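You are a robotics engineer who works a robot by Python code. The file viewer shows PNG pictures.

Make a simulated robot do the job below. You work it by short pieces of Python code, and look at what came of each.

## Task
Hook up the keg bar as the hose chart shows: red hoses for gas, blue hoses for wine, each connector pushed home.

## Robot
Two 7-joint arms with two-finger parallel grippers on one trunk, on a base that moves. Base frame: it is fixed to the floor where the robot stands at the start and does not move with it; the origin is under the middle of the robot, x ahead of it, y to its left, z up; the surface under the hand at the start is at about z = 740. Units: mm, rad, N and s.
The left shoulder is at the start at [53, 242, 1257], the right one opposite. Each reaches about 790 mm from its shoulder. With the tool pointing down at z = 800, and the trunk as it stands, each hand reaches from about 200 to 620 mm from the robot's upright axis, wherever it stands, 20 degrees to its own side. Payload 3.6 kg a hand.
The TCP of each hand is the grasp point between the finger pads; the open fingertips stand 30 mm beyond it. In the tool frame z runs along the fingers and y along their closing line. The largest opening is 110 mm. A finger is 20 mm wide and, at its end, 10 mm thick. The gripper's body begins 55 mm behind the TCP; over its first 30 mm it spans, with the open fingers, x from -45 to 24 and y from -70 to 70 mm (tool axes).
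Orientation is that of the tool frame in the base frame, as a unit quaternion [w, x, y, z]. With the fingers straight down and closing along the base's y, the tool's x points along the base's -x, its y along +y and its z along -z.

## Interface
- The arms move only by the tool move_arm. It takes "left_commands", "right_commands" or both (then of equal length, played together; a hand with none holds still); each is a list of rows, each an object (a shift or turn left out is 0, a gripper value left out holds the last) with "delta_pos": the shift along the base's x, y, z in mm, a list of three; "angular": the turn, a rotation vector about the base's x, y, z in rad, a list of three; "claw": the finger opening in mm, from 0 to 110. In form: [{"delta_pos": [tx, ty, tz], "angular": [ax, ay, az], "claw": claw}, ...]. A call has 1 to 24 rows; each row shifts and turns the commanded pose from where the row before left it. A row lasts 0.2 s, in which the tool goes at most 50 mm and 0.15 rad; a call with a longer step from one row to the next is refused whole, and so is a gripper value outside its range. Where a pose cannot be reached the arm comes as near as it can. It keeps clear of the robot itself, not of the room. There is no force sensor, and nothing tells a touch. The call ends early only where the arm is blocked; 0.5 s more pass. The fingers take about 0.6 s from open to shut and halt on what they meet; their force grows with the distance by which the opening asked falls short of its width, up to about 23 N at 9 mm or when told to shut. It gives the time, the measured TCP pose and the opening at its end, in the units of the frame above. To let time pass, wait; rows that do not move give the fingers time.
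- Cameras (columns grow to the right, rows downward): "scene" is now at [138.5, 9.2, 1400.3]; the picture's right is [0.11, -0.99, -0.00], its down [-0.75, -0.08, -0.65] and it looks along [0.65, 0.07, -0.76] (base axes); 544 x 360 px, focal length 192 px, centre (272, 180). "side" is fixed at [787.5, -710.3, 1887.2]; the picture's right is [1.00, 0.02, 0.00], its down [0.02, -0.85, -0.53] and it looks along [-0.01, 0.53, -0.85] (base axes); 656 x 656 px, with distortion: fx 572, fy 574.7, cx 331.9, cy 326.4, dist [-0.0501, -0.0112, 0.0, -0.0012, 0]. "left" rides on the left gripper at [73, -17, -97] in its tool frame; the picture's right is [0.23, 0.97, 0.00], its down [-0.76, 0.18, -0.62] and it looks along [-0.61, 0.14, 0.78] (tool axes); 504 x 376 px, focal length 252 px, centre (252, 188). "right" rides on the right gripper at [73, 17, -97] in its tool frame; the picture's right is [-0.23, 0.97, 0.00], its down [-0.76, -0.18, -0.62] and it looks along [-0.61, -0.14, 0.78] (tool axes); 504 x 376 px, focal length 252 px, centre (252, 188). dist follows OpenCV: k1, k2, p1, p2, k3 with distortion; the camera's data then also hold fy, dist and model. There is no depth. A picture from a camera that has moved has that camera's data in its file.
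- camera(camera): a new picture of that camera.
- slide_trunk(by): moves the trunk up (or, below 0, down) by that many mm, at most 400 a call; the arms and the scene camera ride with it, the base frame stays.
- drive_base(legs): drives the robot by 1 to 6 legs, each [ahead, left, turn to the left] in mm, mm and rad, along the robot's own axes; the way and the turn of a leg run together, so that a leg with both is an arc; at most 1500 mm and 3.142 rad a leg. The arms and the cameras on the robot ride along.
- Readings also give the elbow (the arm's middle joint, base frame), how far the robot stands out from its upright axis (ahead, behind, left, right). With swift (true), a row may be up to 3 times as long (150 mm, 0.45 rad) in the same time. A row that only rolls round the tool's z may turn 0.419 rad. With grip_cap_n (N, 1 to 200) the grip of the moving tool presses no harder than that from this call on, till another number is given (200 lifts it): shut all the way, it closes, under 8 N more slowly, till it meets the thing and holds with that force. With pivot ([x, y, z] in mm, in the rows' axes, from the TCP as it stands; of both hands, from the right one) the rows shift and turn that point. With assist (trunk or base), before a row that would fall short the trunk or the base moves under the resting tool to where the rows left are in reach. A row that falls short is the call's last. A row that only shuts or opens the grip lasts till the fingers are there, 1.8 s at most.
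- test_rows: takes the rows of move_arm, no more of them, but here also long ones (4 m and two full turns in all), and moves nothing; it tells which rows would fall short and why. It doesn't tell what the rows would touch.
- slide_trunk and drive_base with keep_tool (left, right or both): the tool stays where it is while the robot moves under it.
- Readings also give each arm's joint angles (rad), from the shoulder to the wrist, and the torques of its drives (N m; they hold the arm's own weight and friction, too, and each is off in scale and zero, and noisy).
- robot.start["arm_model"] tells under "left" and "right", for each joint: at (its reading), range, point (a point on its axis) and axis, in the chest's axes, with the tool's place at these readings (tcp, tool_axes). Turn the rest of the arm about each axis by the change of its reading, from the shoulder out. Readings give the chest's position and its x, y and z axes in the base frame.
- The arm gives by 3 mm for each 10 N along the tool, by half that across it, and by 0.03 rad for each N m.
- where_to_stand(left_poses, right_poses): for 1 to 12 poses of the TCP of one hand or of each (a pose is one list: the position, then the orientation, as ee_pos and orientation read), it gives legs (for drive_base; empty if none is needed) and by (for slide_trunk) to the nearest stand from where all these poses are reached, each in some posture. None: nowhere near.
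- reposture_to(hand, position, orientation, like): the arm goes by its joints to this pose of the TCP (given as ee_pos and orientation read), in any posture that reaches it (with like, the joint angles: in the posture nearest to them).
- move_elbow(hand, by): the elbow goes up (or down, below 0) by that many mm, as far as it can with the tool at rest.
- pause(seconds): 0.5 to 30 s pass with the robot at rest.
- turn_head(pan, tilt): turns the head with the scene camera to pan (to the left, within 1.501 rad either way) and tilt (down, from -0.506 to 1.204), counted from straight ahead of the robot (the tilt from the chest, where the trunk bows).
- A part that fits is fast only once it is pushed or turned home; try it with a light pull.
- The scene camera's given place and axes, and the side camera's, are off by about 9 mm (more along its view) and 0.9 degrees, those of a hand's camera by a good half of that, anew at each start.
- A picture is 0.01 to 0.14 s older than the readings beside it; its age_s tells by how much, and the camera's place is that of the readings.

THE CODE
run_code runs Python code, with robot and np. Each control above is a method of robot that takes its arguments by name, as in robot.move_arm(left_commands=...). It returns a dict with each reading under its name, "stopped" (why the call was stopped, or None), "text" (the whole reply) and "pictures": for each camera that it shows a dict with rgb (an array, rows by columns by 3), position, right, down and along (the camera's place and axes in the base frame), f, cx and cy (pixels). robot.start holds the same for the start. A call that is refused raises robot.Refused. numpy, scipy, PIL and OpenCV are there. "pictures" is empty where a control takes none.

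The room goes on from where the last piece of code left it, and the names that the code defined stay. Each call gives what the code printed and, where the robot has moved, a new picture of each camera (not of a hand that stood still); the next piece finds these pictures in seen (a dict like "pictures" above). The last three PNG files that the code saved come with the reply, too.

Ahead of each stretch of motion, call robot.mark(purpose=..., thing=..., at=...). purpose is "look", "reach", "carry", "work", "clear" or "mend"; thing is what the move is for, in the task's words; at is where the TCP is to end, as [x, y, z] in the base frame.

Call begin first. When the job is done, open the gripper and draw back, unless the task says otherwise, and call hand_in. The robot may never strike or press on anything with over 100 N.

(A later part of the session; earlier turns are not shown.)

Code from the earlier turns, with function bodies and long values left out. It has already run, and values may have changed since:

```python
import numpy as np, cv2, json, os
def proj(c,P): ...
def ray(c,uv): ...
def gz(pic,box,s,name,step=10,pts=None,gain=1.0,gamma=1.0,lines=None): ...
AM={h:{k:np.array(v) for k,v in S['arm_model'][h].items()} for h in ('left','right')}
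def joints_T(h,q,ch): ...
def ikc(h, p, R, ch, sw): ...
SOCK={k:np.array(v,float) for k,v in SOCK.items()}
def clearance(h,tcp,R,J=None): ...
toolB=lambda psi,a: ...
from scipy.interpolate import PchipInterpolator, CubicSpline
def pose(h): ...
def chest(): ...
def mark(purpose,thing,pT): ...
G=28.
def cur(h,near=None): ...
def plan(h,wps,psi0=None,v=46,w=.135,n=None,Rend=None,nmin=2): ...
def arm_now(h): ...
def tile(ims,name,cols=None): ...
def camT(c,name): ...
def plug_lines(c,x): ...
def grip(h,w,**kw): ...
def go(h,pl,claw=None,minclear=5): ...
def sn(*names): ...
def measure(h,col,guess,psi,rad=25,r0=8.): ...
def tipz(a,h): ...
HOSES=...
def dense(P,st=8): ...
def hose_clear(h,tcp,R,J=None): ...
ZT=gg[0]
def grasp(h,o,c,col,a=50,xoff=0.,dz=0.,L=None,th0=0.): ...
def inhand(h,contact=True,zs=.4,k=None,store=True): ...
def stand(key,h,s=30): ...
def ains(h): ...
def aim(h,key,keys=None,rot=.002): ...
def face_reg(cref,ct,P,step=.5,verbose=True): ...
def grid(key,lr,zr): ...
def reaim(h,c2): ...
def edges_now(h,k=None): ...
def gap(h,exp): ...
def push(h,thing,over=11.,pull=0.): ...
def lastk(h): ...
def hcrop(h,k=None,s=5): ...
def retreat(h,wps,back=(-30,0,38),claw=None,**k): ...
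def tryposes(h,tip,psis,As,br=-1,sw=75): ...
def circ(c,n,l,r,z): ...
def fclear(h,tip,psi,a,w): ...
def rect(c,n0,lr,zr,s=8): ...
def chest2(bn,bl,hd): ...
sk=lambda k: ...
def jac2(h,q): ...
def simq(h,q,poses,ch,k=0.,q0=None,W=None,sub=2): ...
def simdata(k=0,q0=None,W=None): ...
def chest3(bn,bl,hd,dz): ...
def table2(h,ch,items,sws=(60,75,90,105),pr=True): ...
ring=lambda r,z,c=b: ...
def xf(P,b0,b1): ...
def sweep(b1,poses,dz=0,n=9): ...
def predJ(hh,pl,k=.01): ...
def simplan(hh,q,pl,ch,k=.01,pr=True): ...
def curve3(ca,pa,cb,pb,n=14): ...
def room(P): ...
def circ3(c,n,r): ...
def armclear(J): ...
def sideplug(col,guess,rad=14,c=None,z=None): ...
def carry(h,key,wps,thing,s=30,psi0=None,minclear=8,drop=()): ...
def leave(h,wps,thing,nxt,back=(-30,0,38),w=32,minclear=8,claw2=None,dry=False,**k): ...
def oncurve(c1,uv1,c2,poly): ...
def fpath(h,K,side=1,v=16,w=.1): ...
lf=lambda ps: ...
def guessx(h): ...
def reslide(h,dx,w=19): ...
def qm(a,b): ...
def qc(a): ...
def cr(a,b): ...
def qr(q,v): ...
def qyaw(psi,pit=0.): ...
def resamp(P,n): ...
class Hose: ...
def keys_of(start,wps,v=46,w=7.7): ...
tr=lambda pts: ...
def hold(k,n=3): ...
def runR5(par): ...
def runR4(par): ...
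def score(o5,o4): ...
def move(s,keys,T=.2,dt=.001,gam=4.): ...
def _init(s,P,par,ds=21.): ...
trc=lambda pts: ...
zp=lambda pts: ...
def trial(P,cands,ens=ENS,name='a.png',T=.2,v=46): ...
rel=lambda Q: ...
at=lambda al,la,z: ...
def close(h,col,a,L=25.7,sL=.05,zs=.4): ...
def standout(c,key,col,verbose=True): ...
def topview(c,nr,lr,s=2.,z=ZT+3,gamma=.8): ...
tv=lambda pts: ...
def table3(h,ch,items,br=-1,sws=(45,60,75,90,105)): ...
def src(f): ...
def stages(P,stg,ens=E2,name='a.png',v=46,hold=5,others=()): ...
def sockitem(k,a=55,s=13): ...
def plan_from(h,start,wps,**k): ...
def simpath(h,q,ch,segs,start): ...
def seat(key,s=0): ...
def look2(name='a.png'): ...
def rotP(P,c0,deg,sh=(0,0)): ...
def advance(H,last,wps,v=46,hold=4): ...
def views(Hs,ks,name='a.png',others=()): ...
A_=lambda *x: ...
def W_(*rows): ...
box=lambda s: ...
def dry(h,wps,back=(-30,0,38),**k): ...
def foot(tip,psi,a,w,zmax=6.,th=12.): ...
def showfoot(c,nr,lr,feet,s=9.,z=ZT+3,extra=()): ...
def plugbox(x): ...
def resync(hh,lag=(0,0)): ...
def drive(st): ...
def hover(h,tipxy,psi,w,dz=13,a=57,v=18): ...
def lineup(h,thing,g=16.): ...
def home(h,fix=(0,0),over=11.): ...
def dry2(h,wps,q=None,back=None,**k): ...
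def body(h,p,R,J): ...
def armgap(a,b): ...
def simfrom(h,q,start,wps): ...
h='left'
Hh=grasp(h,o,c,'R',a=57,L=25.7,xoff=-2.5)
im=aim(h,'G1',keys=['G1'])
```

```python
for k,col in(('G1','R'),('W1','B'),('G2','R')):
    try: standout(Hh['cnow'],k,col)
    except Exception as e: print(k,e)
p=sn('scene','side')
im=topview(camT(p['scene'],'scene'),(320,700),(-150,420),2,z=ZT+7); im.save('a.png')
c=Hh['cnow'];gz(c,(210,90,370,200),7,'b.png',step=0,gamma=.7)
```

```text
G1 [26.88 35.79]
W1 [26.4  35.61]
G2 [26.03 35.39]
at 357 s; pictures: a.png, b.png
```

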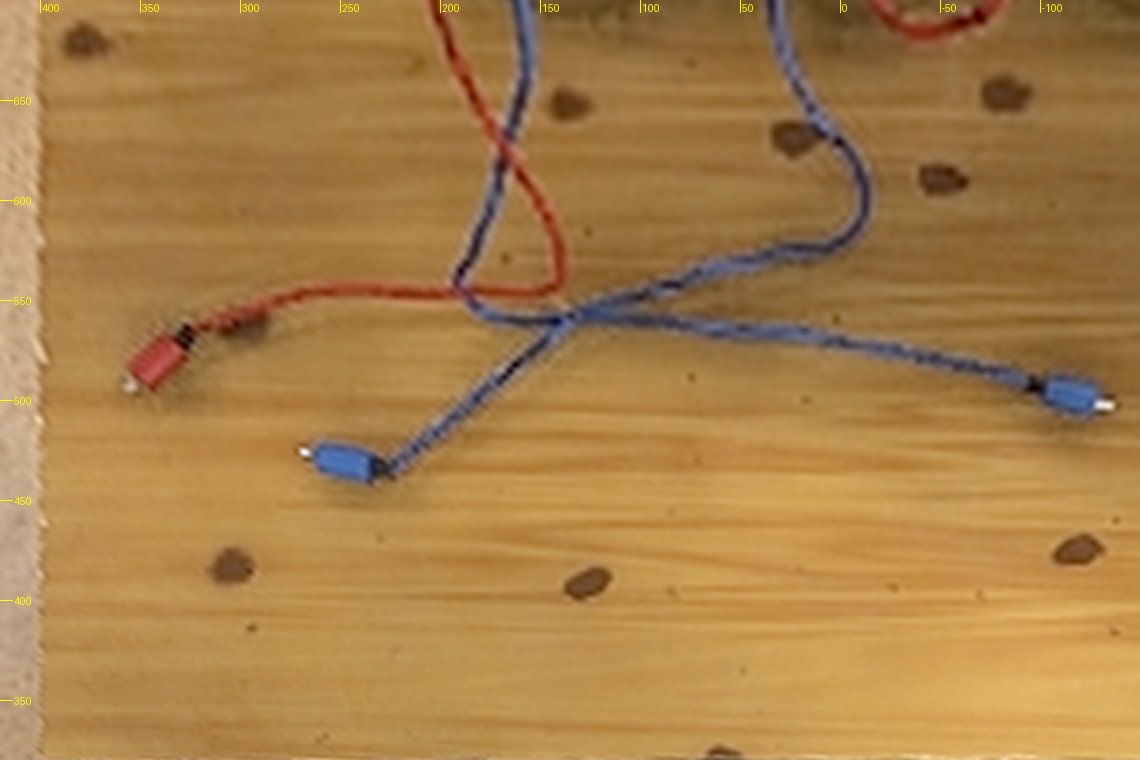

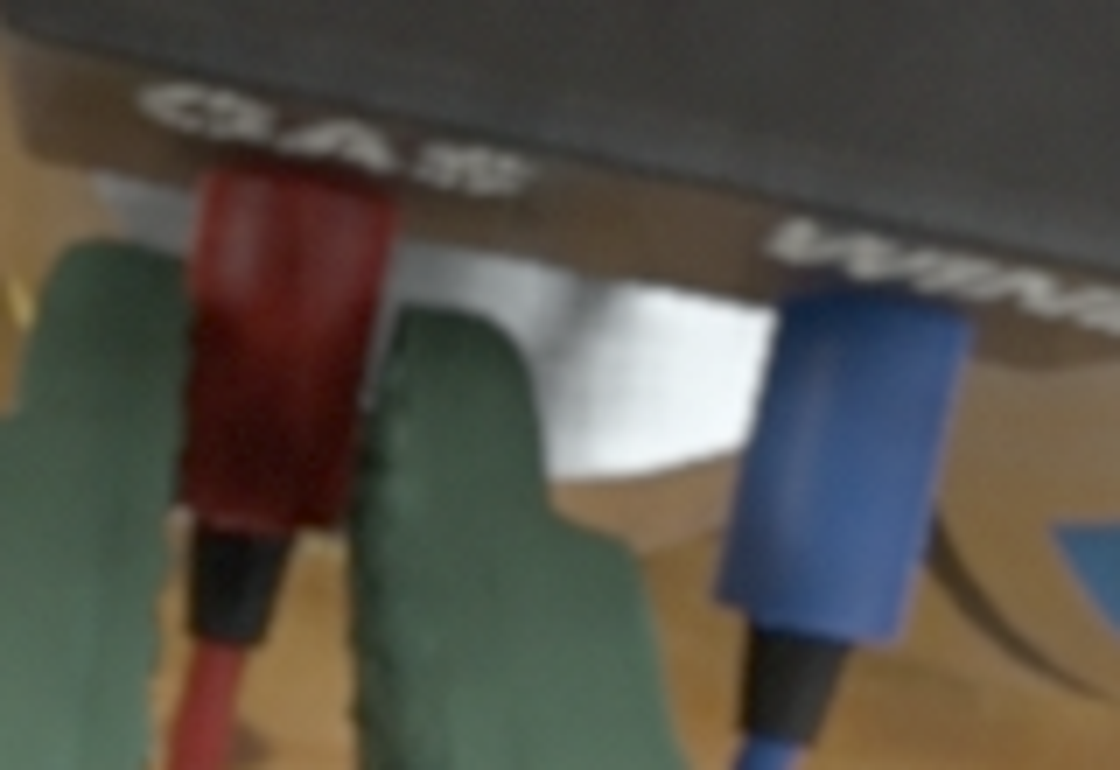

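```python
cs=camT(p['scene'],'scene');cd=camT(p['side'],'side')
a=gz(cs,(140,140,320,290),5.4,None,step=10,gamma=.8);b=gz(cd,(195,160,315,350),5,None,step=10,gamma=.7)
a.save('a.png');b.save('b.png')
for a_ in (40,45,50,57):
    R=toolB(0,a_);print(a_,clearance('left',SOCK['B']-[15,0,0]-G*R[:,2],R)[:2])
```

```text
40 [(22, 'grip-plugA'), (56, 'cam-tap2')]
45 [(23, 'grip-plugA'), (48, 'cam-tap2')]
50 [(23, 'grip-plugA'), (40, 'cam-tap2')]
57 [(25, 'grip-plugA'), (31, 'cam-tap2')]
at 357 s; pictures: a.png, b.png
```

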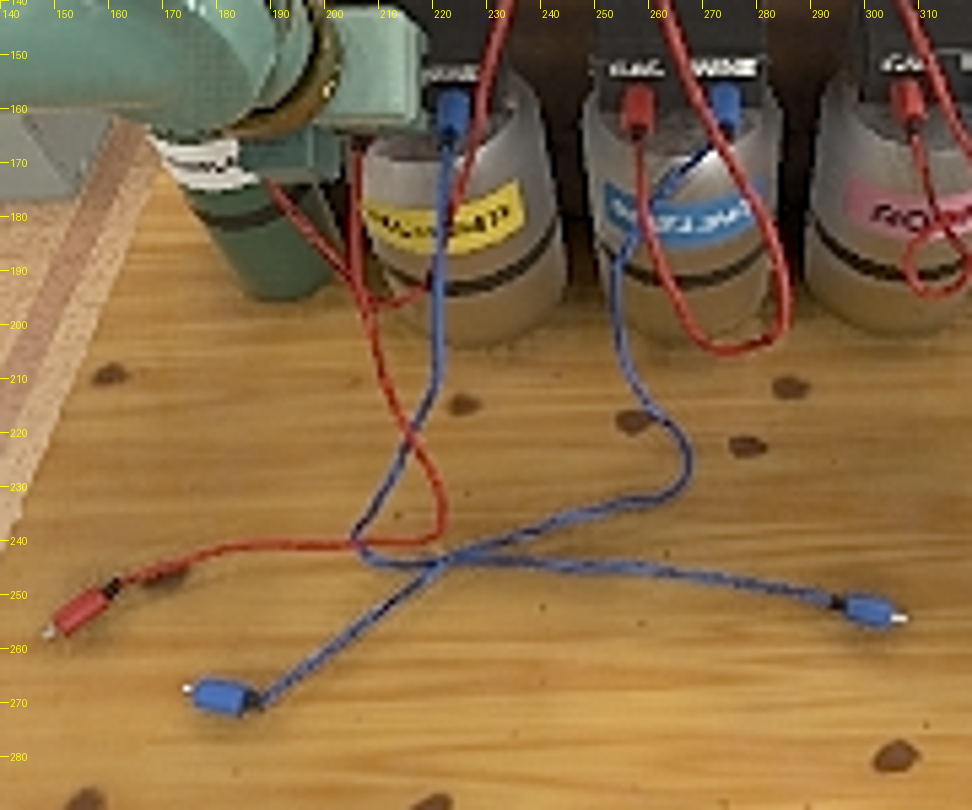

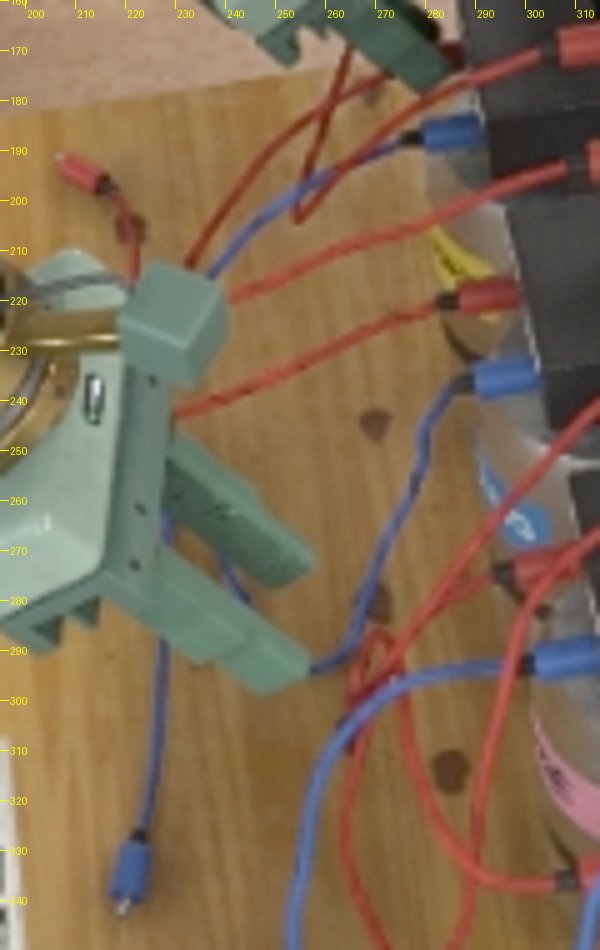

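```python
def onray(c,uv,c2,poly):
    r=ray(c,uv);ts=np.arange(300,900,1.);P=c['position']+ts[:,None]*r;U=proj(c2,P);D=dense(np.c_[poly,np.zeros(len(poly))])[:,:2] if False else PchipInterpolator(np.arange(len(poly)),np.array(poly,float))(np.linspace(0,len(poly)-1,200))
    d=np.linalg.norm(U[:,None]-D[None],axis=2).min(1);i=d.argmin();return P[i].round(),d[i].round(1)
Rs=[(273,175),(262,180),(252,187),(243,197),(233,212),(226,226),(222,240)]
Bs=[(275,187),(262,194),(250,201),(243,208),(237,215),(230,226),(222,235)]
for uv in [(206,168),(205.5,180),(206,190),(208,202),(211,213),(216,221),(220,229),(222,236)]: print('R',onray(cs,uv,cd,Rs))
for uv in [(223,168),(222,180),(221,192),(221,205),(219,215),(214,224),(209,234)]: print('B',onray(cs,uv,cd,Bs))
print(proj(cd,np.array([[555,140,745],[556,190,745.]])))
```

```text
R (array([684., 161., 954.]), np.float64(0.4))
R (array([650., 160., 940.]), np.float64(0.1))
R (array([627., 158., 924.]), np.float64(0.1))
R (array([602., 155., 900.]), np.float64(0.2))
R (array([581., 148., 875.]), np.float64(0.1))
R (array([564., 135., 859.]), np.float64(0.1))
R (array([550., 126., 837.]), np.float64(0.2))
R (array([539., 124., 812.]), np.float64(0.1))
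B (array([676., 110., 961.]), np.float64(0.2))
B (array([646., 112., 944.]), np.float64(0.1))
B (array([618., 115., 925.]), np.float64(0.1))
B (array([593., 117., 897.]), np.float64(0.1))
B (array([579., 127., 867.]), np.float64(0.1))
B (array([569., 147., 832.]), np.float64(0.2))
B (array([556., 169., 793.]), np.float64(0.2))
[[232.21 249.22]
 [230.61 234.75]]
at 357 s; pictures: none, as the robot has not moved
```

```python
HOSES['R1']=np.array([[684,161,957],[650,160,942],[627,158,924],[602,155,900],[581,148,875],[564,135,855],[550,126,830],[540,126,800],[542,145,770],[552,200,748]],float)
HOSES['B3']=np.array([[684,112,958],[646,112,944],[618,115,925],[593,117,897],[579,127,867],[569,147,832],[556,169,793],[548,178,765],[541,150,748]],float)
ch=chest()
for a_ in (40,45,50,57):
    for ps in (115,125,133):
        R=toolB(ps,a_);tcp=A_(519,341,750)-G*R[:,2];o=[x for x in ikc('left',tcp,R,ch,80) if x[0][5]<0];o=max(o,key=lambda x:x[1]);J=joints_T('left',o[0],ch)
        print(a_,ps,'m %.2f'%o[1],hose_clear('left',tcp,R,J)[:2],clearance('left',tcp,R,J)[:2])
table3('left',ch,[sockitem('B',a) for a in (40,45,50,57)])
```

```text
40 115 m 0.62 [(-7, 'wrist-R1'), (-5, 'fore-R1')] [(24, 'grip-table'), (66, 'fore-plugG1')]
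40 125 m 0.61 [(-6, 'wrist-IN'), (-4, 'fore-IN')] [(24, 'grip-table'), (50, 'fore-keg1')]
40 133 m 0.61 [(-6, 'wrist-IN'), (-4, 'fore-IN')] [(24, 'grip-table'), (42, 'fore-keg1')]
45 115 m 0.69 [(6, 'wrist-R1'), (8, 'fore-R1')] [(27, 'grip-table'), (66, 'fore-plugG1')]
45 125 m 0.71 [(4, 'wrist-IN'), (6, 'fore-IN')] [(27, 'grip-table'), (53, 'fore-plugG1')]
45 133 m 0.70 [(3, 'wrist-IN'), (5, 'fore-IN')] [(27, 'grip-table'), (49, 'fore-plugG1')]
50 115 m 0.70 [(22, 'wrist-R1'), (24, 'fore-R1')] [(30, 'grip-table'), (71, 'fore-plugG1')]
50 125 m 0.73 [(19, 'wrist-IN'), (21, 'fore-IN')] [(30, 'grip-table'), (60, 'fore-plugG1')]
50 133 m 0.75 [(16, 'wrist-IN'), (18, 'fore-IN')] [(30, 'grip-table'), (57, 'fore-plugG1')]
57 115 m 0.72 [(47, 'wrist-R1'), (49, 'fore-R1')] [(34, 'grip-table'), (85, 'fore-plugG1')]
57 125 m 0.75 [(41, 'wrist-IN'), (43, 'fore-IN')] [(34, 'grip-table'), (76, 'fore-plugG1')]
57 133 m 0.76 [(38, 'wrist-IN'), (40, 'fore-IN')] [(34, 'grip-table'), (74, 'fore-plugG1')]
B     d516  | m 0.17  129 tap2  | m 0.25  129 tap2  | m 0.31  129 tap2  | m 0.33  129 tap2  | m 0.33  129 tap2 
B     d526  | m 0.17  119 tap2  | m 0.24  119 tap2  | m 0.29  119 tap2  | m 0.31  119 tap2  | m 0.31  119 tap2 
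B     d537  | m 0.16  109 tap2  | m 0.23  109 tap2  | m 0.27  109 tap2  | m 0.29  109 tap2  | m 0.28  109 tap2 
B     d554  | m 0.13   95 tap2  | m 0.20   95 tap2  | m 0.23   95 tap2  | m 0.25   95 tap2  | m 0.24   95 tap2
at 357 s; pictures: none, as the robot has not moved
```

```python
h='left'
wps=W_((610,200,1000,25,57),(545,295,900,85,57),(514,346,797,130,57))
pl=leave(h,wps,'x',None,dry=True)
qs,Js=simplan(h,arm_now(h)[0],pl,chest(),pr=False)
print([hose_clear(h,p_,R_,J)[0] for (p_,R_),J in zip(pl,Js)]);print(qs[-1].round(2),AM[h]['range'].round(2).tolist())
q=simpath(h,qs[-1],chest(),[('down',W_((519,341,750,132,57))),('B',W_((515,325,800,122,57),(520,240,950,65,57),(590,80,1085,15,57),(690,-45,1075,0,57),(735,-59,1036,0,57),(765,-59,1036,0,57)))],wps[-1])
```

```text
left 20 rows; clear ((38, 'grip-plugG1'), 0) hose ((50, 'grip-IN'), 2) | every row is in reach
sim sw [84 84 83 82 81 79 78 76 74 73 72 71 70 69 69 68 67 67 67 67] margin 0.35 row 6 joint 4 arm (72, 'plugG1') all (38, 'grip-plugG1') hose (34, 'grip-IN')
[(11, 'grip-R1'), (34, 'grip-IN'), (50, 'grip-IN'), (56, 'grip-R1'), (60, 'grip-R1'), (66, 'grip-R1'), (71, 'grip-R1'), (75, 'grip-R1'), (80, 'grip-IN'), (84, 'grip-IN'), (82, 'grip-R1'), (76, 'grip-R1'), (75, 'grip-IN'), (74, 'grip-IN'), (73, 'grip-IN'), (73, 'grip-IN'), (74, 'grip-IN'), (69, 'wrist-IN'), (60, 'wrist-IN'), (57, 'wrist-IN')]
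[ 1.48  0.62 -2.1   1.5   2.   -1.81  0.59] [[-1.15, 2.97], [-0.4, 2.57], [-2.57, 2.57], [0.03, 2.51], [-2.86, 2.86], [-2.86, 2.86], [-3.0, 3.0]]
  down  rows  3 margin  0.48 (row 0 j3) sw  68 arm (67, 'plugG1') hose (38, 'wrist-IN')
  B     rows 23 margin  0.23 (row 12 j4) sw 106 arm (64, 'plugG1') hose (23, 'grip-A')
at 357 s; pictures: scene, side
```

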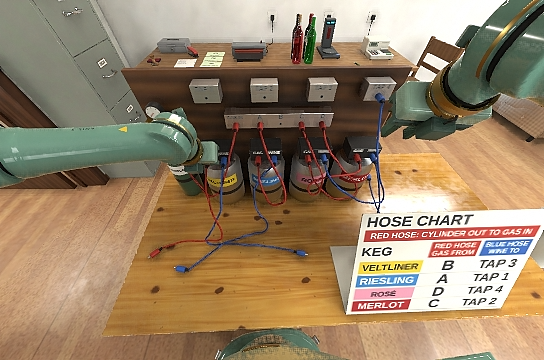

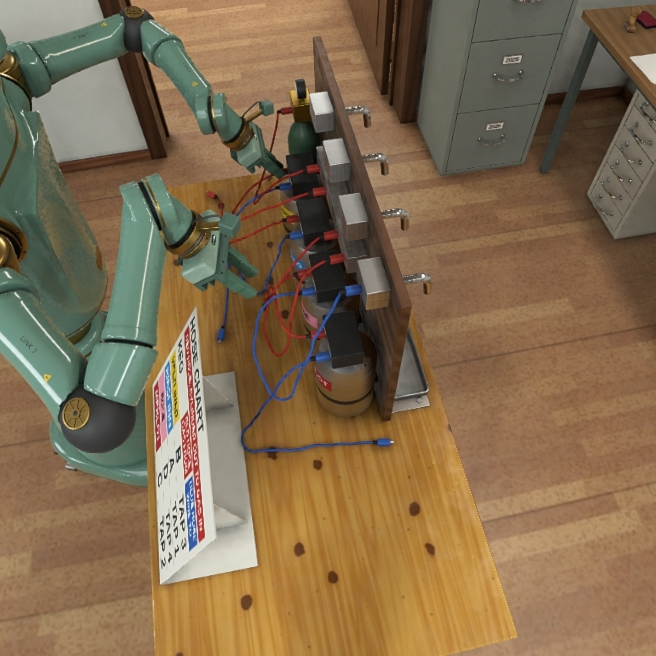

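```python
mark('clear','red hose at Veltliner GAS',pl[1][0]);grip(h,24)
g,q,F=gap(h,0)
for k,col in(('G1','R'),('W1','B'),('G2','R')): standout(Hh['cnow'],k,col)
gz(Hh['cnow'],(210,90,370,200),7,'b.png',step=0,gamma=.7)
p=sn('scene');topview(camT(p['scene'],'scene'),(420,640),(100,420),2.5,z=ZT+7).save('a.png')
```

```text
front-socket [ 0.08 -1.08 -0.19] match 0.92 force [ 0.4 -0.6  0.1] lag [ 1.4 -1.8  0.1] slip [-0.2 -1.1 -1. ]
G1 [26.9  36.03]
W1 [26.52 35.78]
G2 [26.18 35.48]
at 358 s; pictures: scene, left, side, b.png, a.png
```

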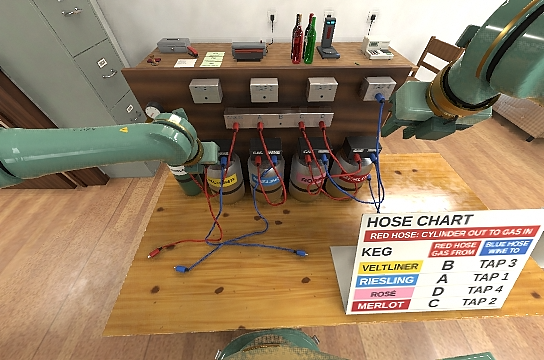

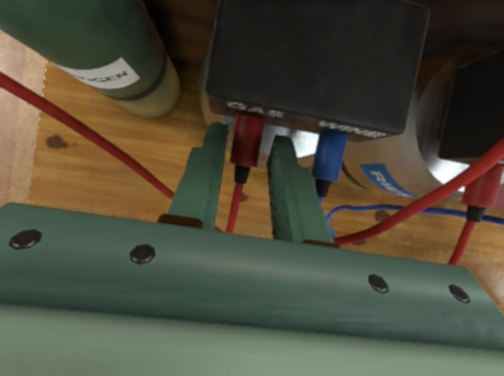

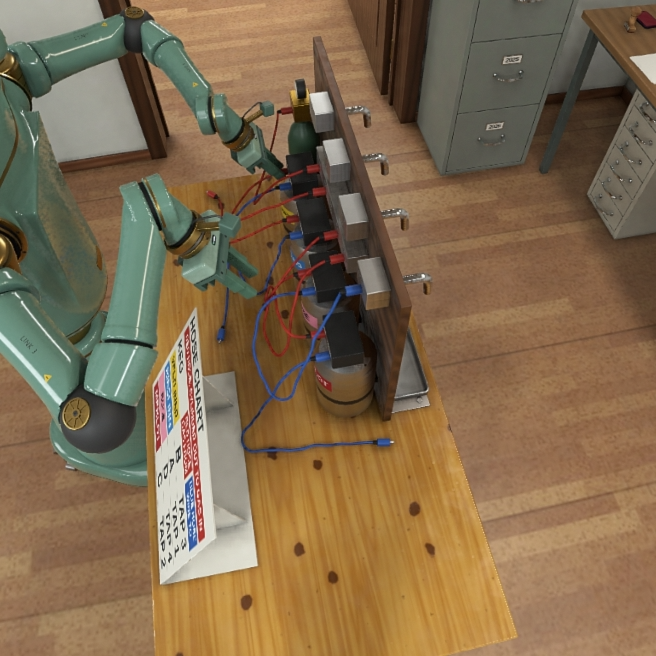

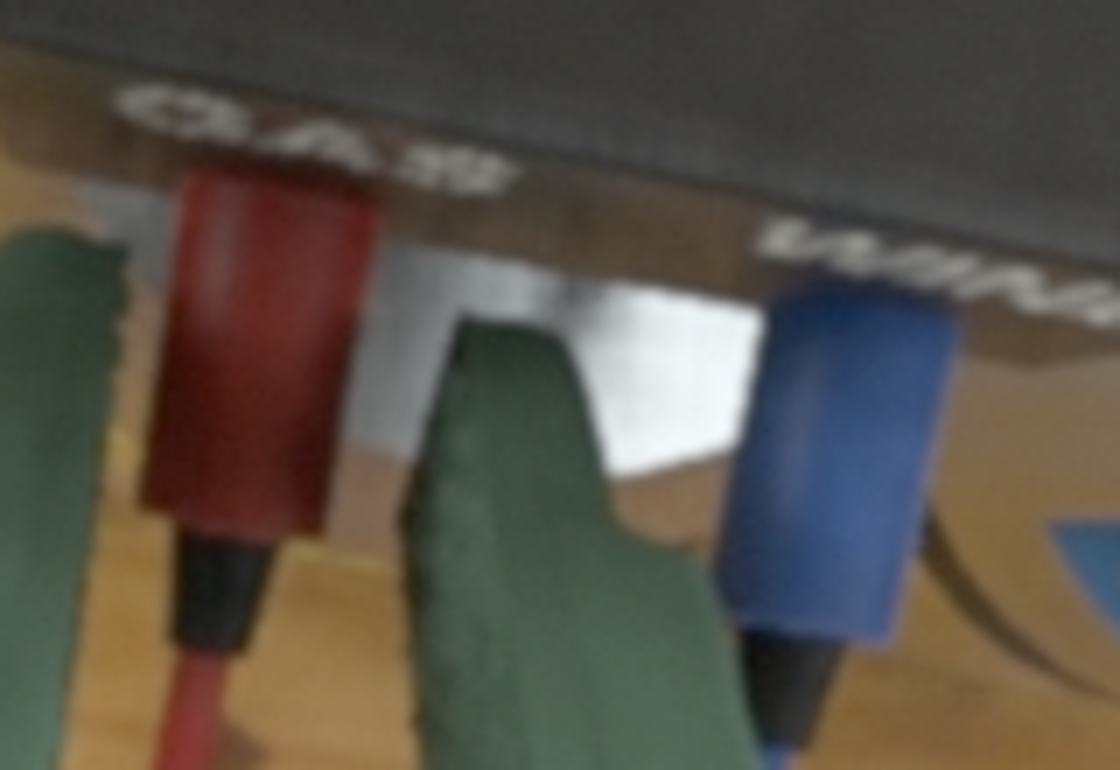

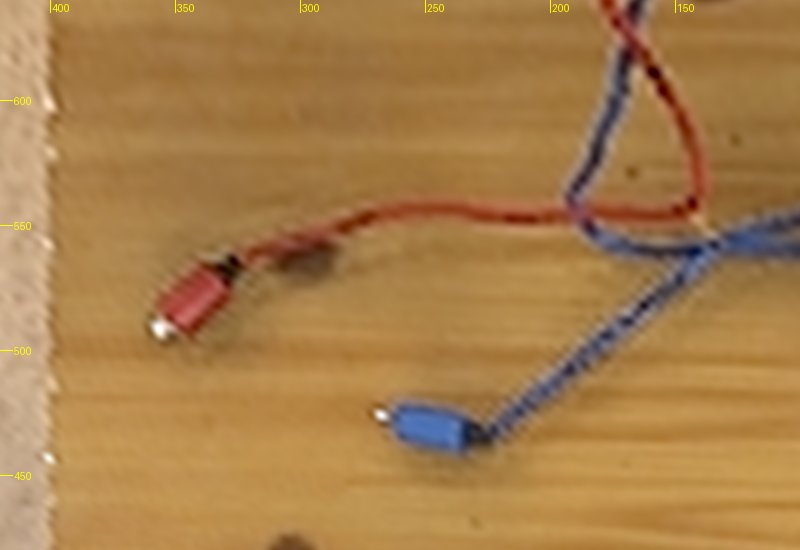

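```python
wps=W_((610,200,1000,25,57),(545,295,900,85,57),(515,346,797,130,57))
P,psi,a=cur(h,0);pl=plan(h,[(P+[-30,0,38],psi,a)]+wps,psi0=psi)
mark('reach','free end of Veltliner gas hose',pl[-1][0])
go(h,pl,claw=[None]*4+[36.]*(len(pl)-4))
o,c=measure(h,'R',[521,341],131,r0=7.5)
gz(c,(170,70,340,230),5,'a.png',step=0,gamma=.8,lines=plug_lines(c,o['x']))
```

```text
left 20 rows; clear ((38, 'grip-plugG1'), 0) hose ((50, 'grip-IN'), 2) | every row is in reach
left tip [515.65 347.15 797.35] psi,a [129.8  57.2] lag [0.58 1.23 0.42] [-0.28 -0.04 -0.24] w 35.7 sw 63 q [ 1.54  0.59 -2.18  1.49  2.03 -1.75  0.56] [(79, 'fore-plugG1'), (81, 'grip-table')]
found P [521.59 344.61 749.44] psi 132.6 pit 0.0 r 7.73 L 26.46 n [13, 13, 11, 11] rms 0.36
at 362 s; pictures: scene, left, side, a.png
```

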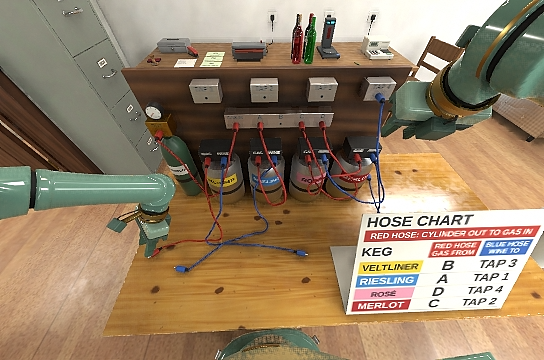

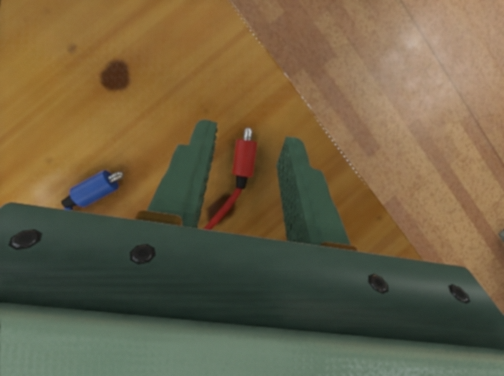

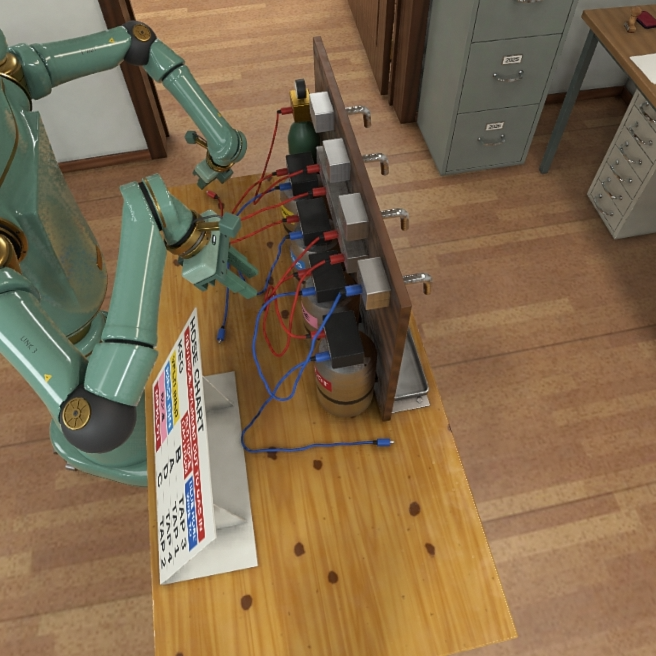

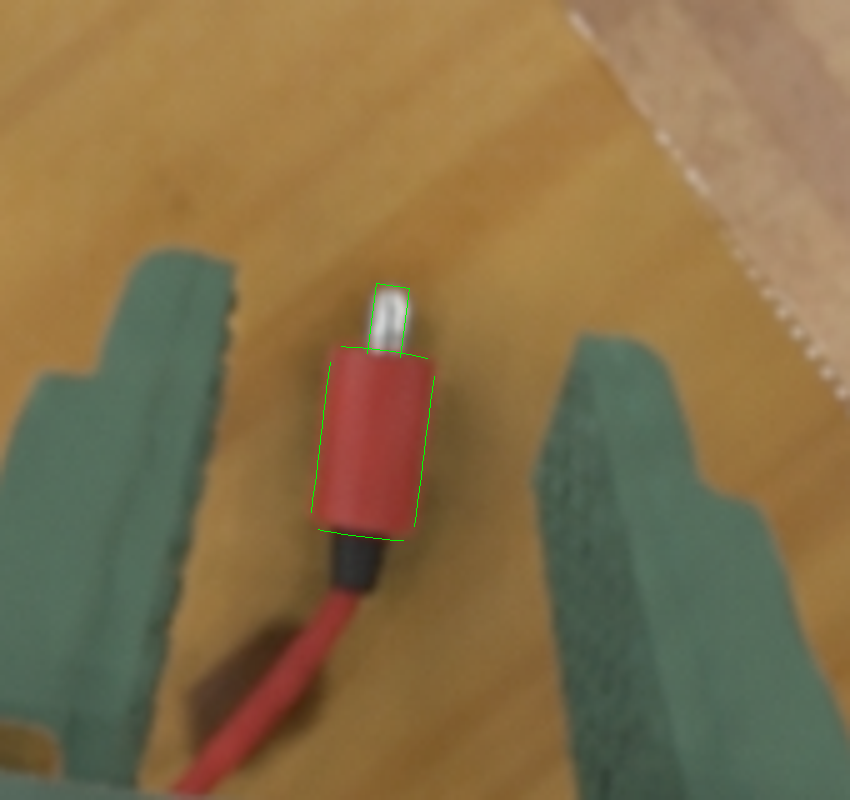

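```python
Hh=grasp(h,o,c,'R',a=57,L=25.7,xoff=-2.5)
guessx(h);ims=inhand(h,contact=True,zs=.4);print(Hh)
tile(ims,'a.png')
```

```text
left tip [523.08 340.38 748.84] psi,a [132.8  56.9] lag [ 0.62 -1.44  0.45] [ 0.15 -0.05  0.15] w 14.4 sw 62 q [ 1.4   0.5  -2.15  1.28  2.   -1.68  0.5 ] [(32, 'grip-table'), (70, 'fore-plugG1')]
tilt fit x 3.06 z 0.01 pitch -1.1 L 25.70  pin z -0.36 res [ 0.3 -0.2  0.7 -0.7 -0.2 -0.  -0.1]
{'col': 'R', 'r': 7.375, 'L': np.float64(25.699246459712118), 'a': 57, 'x': np.float64(3.057638760350163), 'th': np.float64(-0.020047493529679015), 'sL': 0.05, 'z': np.float64(0.01319179088678969), 'pic': '198', 'z0': np.float64(-0.18876650293784714)}
at 364 s; pictures: scene, left, side, a.png
```

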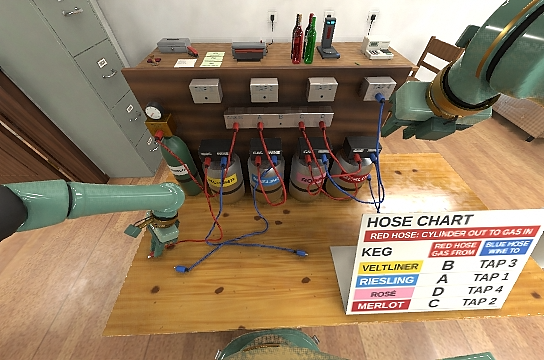

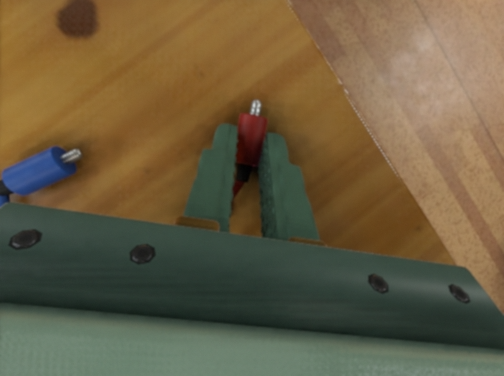

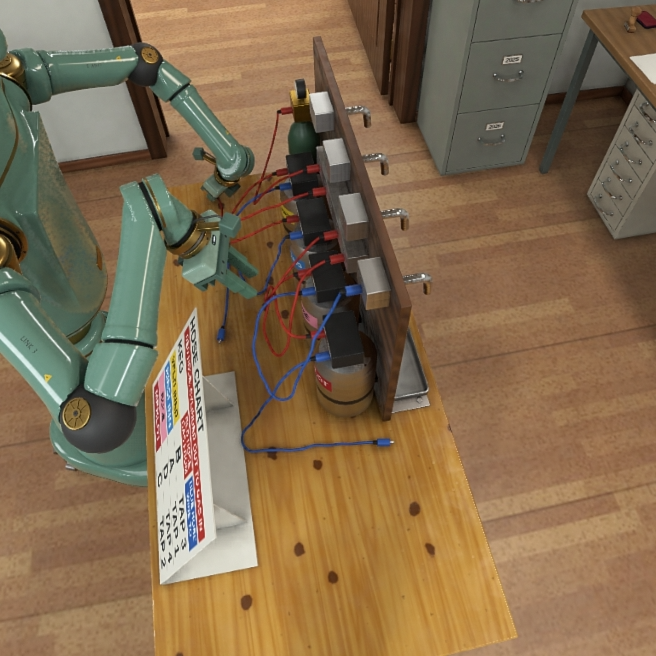

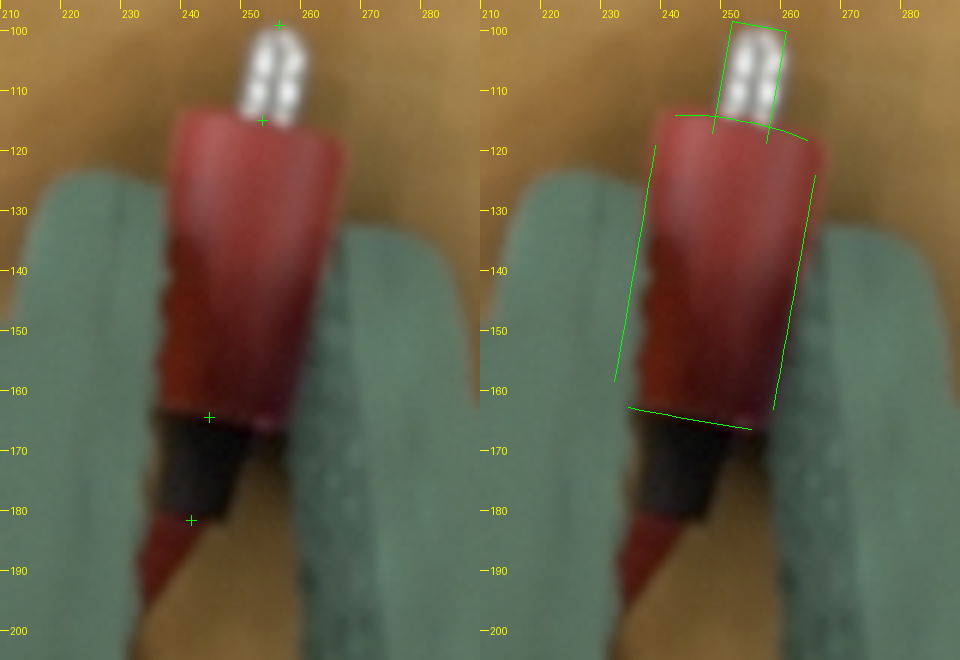

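```python
a1=ains(h);S0=stand('B',h,28)
wps=[(A_(520,325,795),124,57),(A_(525,245,935),72,a1),(A_(585,100,1065),20,a1),(A_(680,-40,1072),2,a1),(S0,0,a1)]
R1old=HOSES.pop('R1')
pl,qs=dry2(h,wps)
pr,Rr=pose('right');Jr=arm_now('right')[1]
print([armgap(('right',pr,Rr,Jr),(h,p_,R_,joints_T(h,q_,chest()))) for (p_,R_),q_ in zip(pl,qs)])
print([round(np.linalg.norm(p_+G*R_[:,2]-[684,160,958])) for p_,R_ in pl])
```

```text
sim sw [63 64 65 66 67 67 67 68 68 69 70 71 72 74 76 80 83 86 90 95 97 99] margin 0.26 row 12 joint 4 arm (59, 'plugG1') all (38, 'grip-plugA') hose (23, 'grip-A')
left 22 rows; clear ((38, 'grip-plugA'), 21) hose ((23, 'grip-A'), 20) | every row is in reach
[(60, 38), (59, 52), (68, 62), (85, 66), (106, 72), (127, 76), (149, 86), (171, 95), (193, 100), (215, 107), (236, 109), (256, 107), (273, 111), (278, 113), (278, 111), (270, 102), (253, 63), (235, 38), (211, 37), (178, 32), (145, 23), (126, 26)]
[367, 367, 367, 367, 345, 327, 312, 298, 286, 275, 266, 258, 250, 236, 221, 201, 173, 145, 121, 104, 96, 96]
[306, 283, 261, 243, 228, 215, 203, 192, 181, 171, 161, 155, 151, 151, 154, 158, 170, 191, 215, 234, 237, 238]
at 364 s; pictures: scene, side
```

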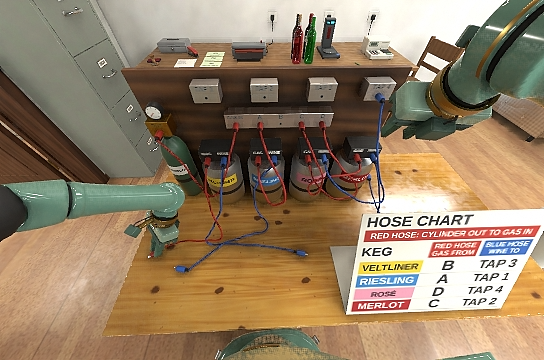

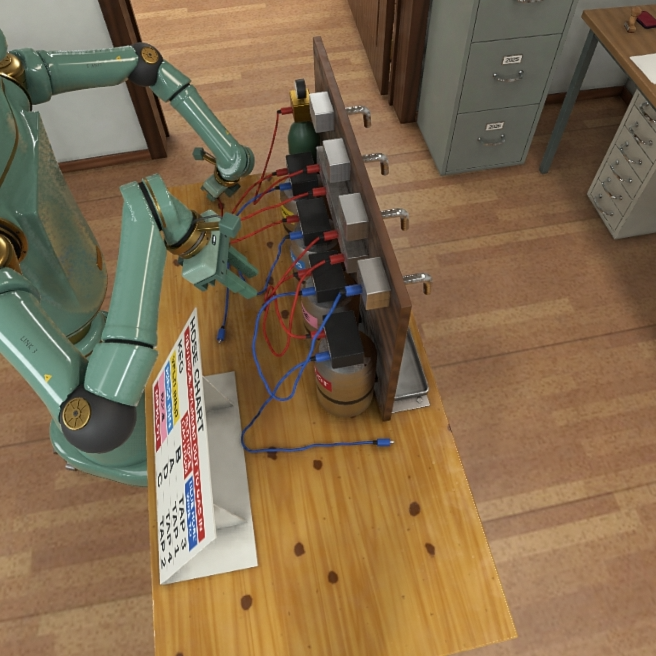

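```python
mark('carry','Veltliner gas hose to manifold outlet B',pl[-1][0]);go(h,pl)
im=aim(h,'B',keys=['B']);tile([im],'b.png');pics=look2()
```

```text
left 22 rows; clear ((38, 'grip-plugA'), 21) hose ((23, 'grip-A'), 20) | every row is in reach
left tip [ 735.72  -60.28 1035.07] psi,a [-0.  55.7] lag [ 0.29 -1.4  -0.64] [ 0.13 -0.15 -0.04] w 14.3 sw 94 q [ 1.63 -0.09 -1.52  1.22  1.44 -1.68 -1.36] [(37, 'grip-plugC'), (47, 'cam-tap2')]
edge change since grasp [ 0.1 -0.1  0.2]
rings ['B'] cam shift [-0.18  0.02 -0.04] [-0. -0. -0.] res 0.00 sd z 1.41
offset to socket [-27.87  -1.17  -0.86] axis [-0.08  0.14]
at 369 s; pictures: scene, left, side, b.png, a.png
```

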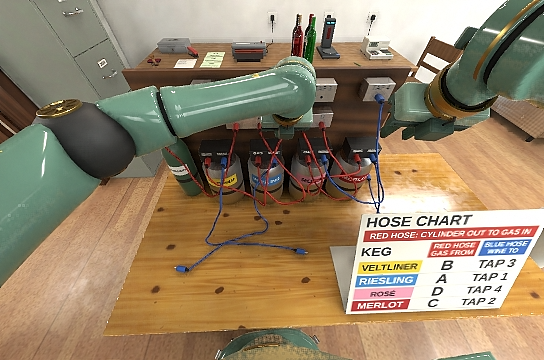

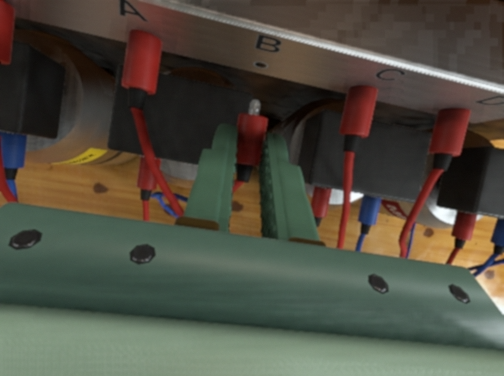

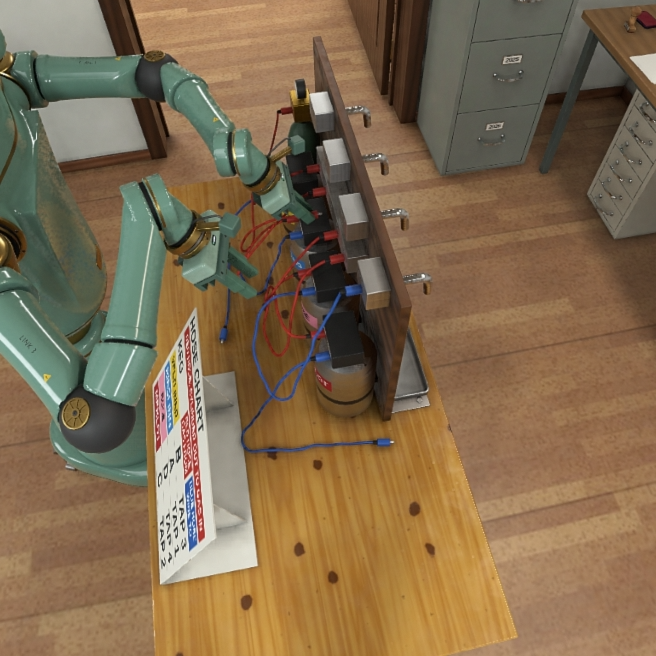

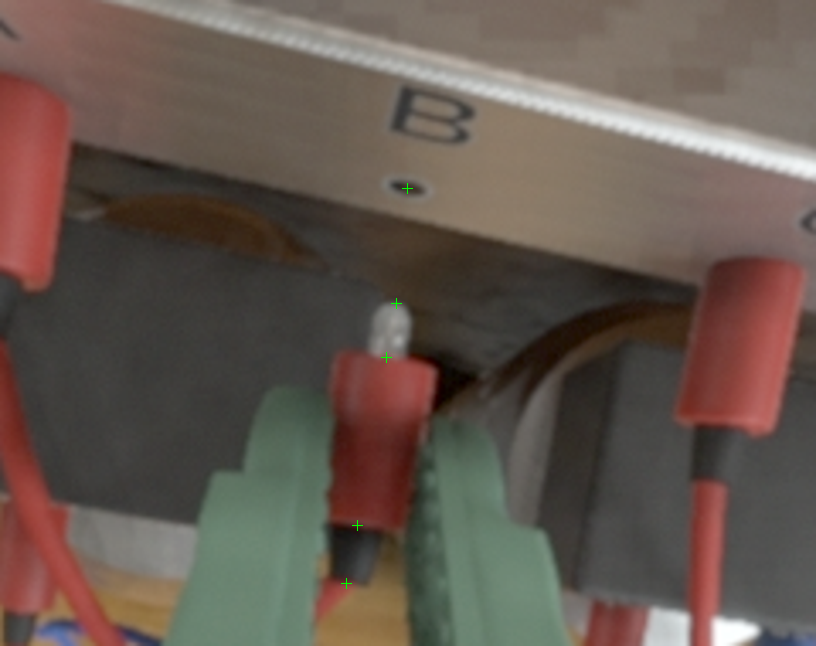

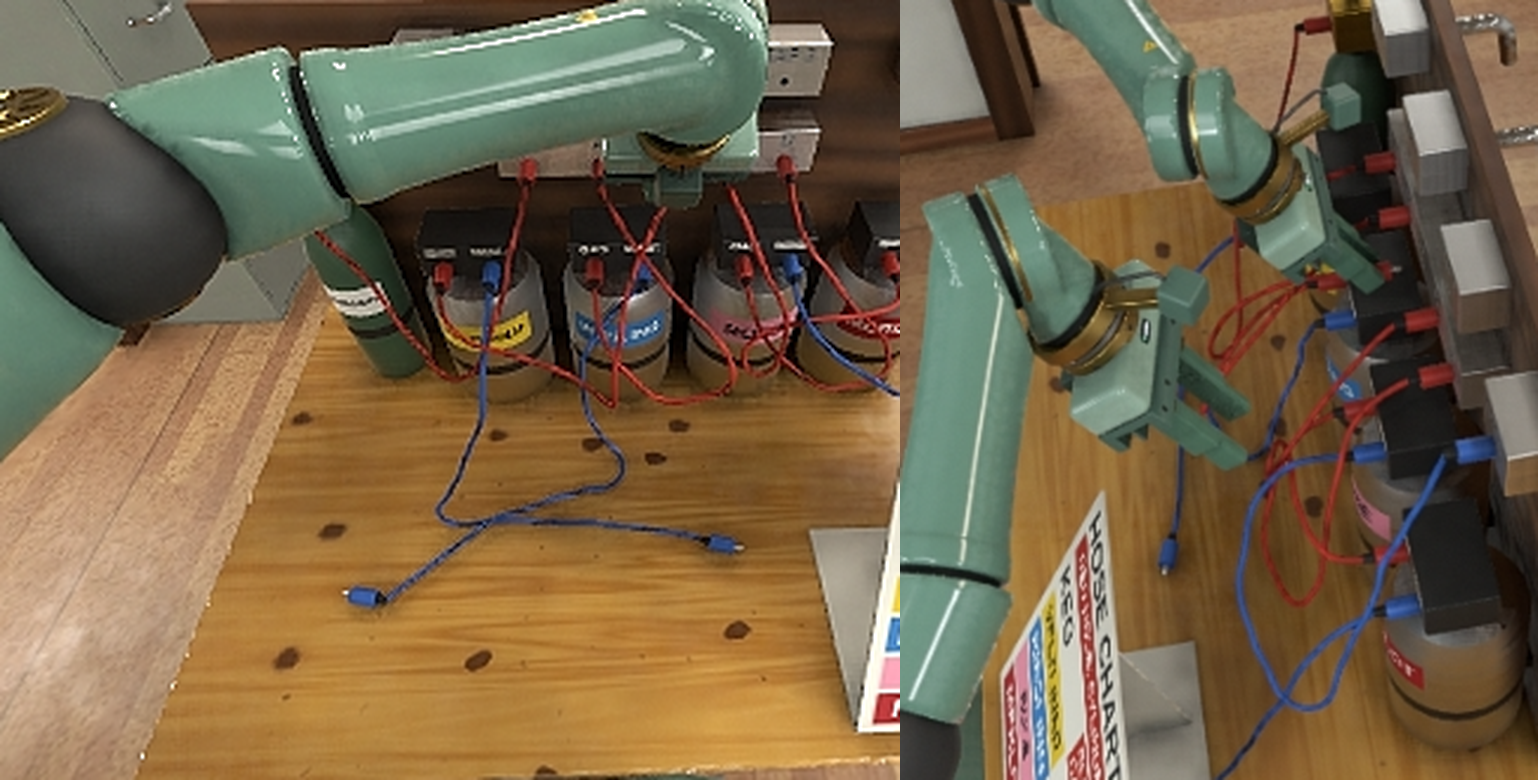

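```python
gg,q=lineup(h,'Veltliner gas hose into outlet B');print(Hh['now'])
if abs(Hh['now'][1])<1.3 and abs(Hh['now'][2])<1.5 and q>.7: home(h,fix=(-.6*Hh['now'][1],-.6*Hh['now'][2]))
```

```text
front-socket [-15.87   0.26   0.6 ] match 0.95 force [-0.6 -0.1  1. ] lag [ 0.4 -0.9 -0.2] slip [-0.  -0.1  0. ]
by readings [-15.86   0.45   0.44]
[-15.87   0.26   0.44]
front-socket [-2.65  0.01  0.52] match 0.88 force [ 8.9 -2.1  1.8] lag [-2.8 -1.7  1.2] slip [ 0.2 -0.2  0. ]
front-socket [ 0.33 -0.06 -0.06] match 0.88 force [25.5 -5.9  5. ] lag [-10.1  -1.8   2.4] slip [-0.4 -0.7 -0.5]
front-socket [0.4  0.17 0.42] match 0.88 force [ 1.5 -0.6 -0.1] lag [ 0.7 -0.8  1.2] slip [-0.6 -0.8 -0.7]
left tip [ 763.84  -58.67 1037.43] psi,a [ 0.  55.8] lag [ 0.72 -0.78  1.17] [-0.   -0.02  0.04] w 14.3 sw 96 q [ 1.62 -0.14 -1.5   1.04  1.41 -1.61 -1.5 ] [(20, 'grip-plugB'), (34, 'cam-tap2')]
B [26.25 35.39]
at 373 s; pictures: scene, left, side, a.png
```

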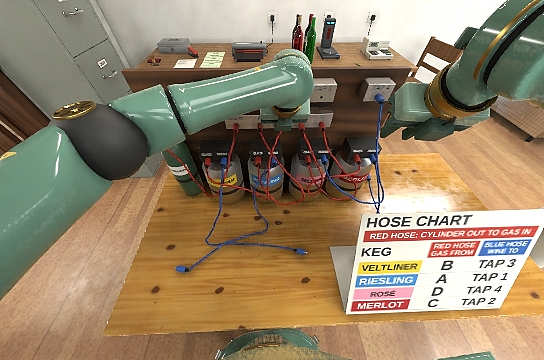

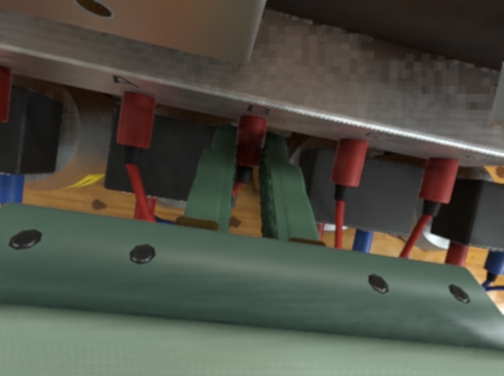

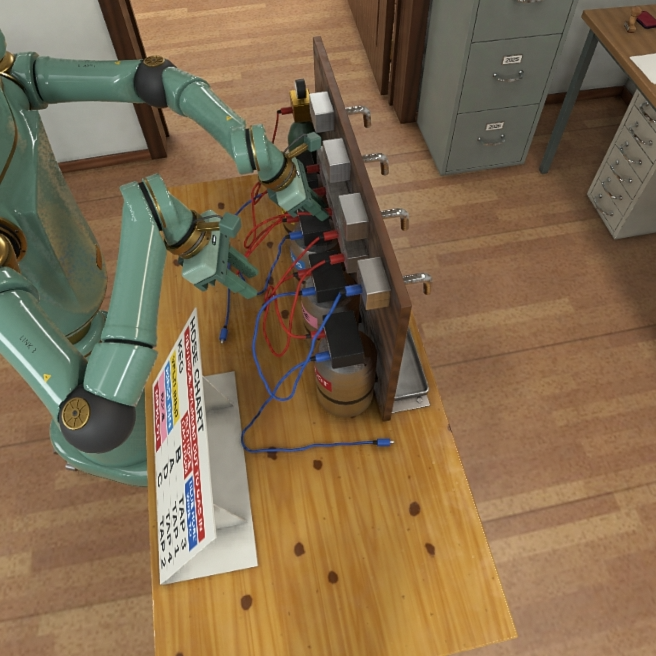

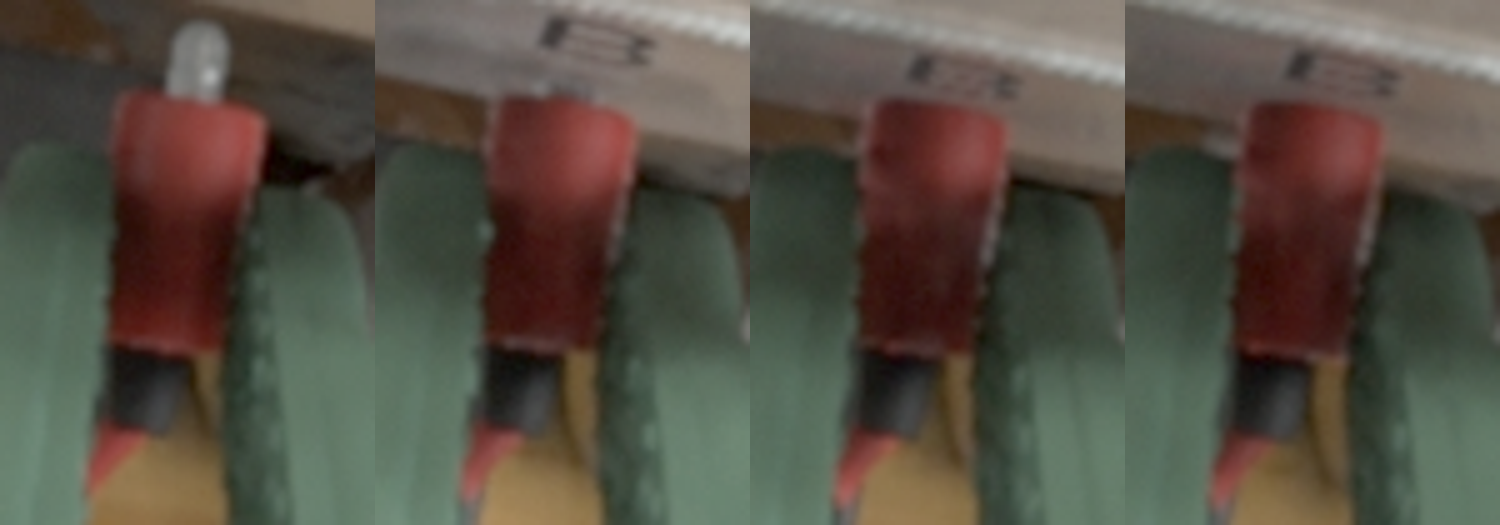

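```python
for k in 'ABCD': standout(Hh['cnow'],k,'R')
p=sn('scene','side');cs=camT(p['scene'],'scene');cd=camT(p['side'],'side')
a=gz(cs,(165,120,345,290),5.4,None,step=10,gamma=.8);b=gz(cd,(205,160,335,350),5,None,step=10,gamma=.7)
a.save('a.png');b.save('b.png')
```

```text
A [26.42 35.62]
B [26.25 35.39]
C [26.92 35.9 ]
D [26.81 35.8 ]
at 373 s; pictures: a.png, b.png
```

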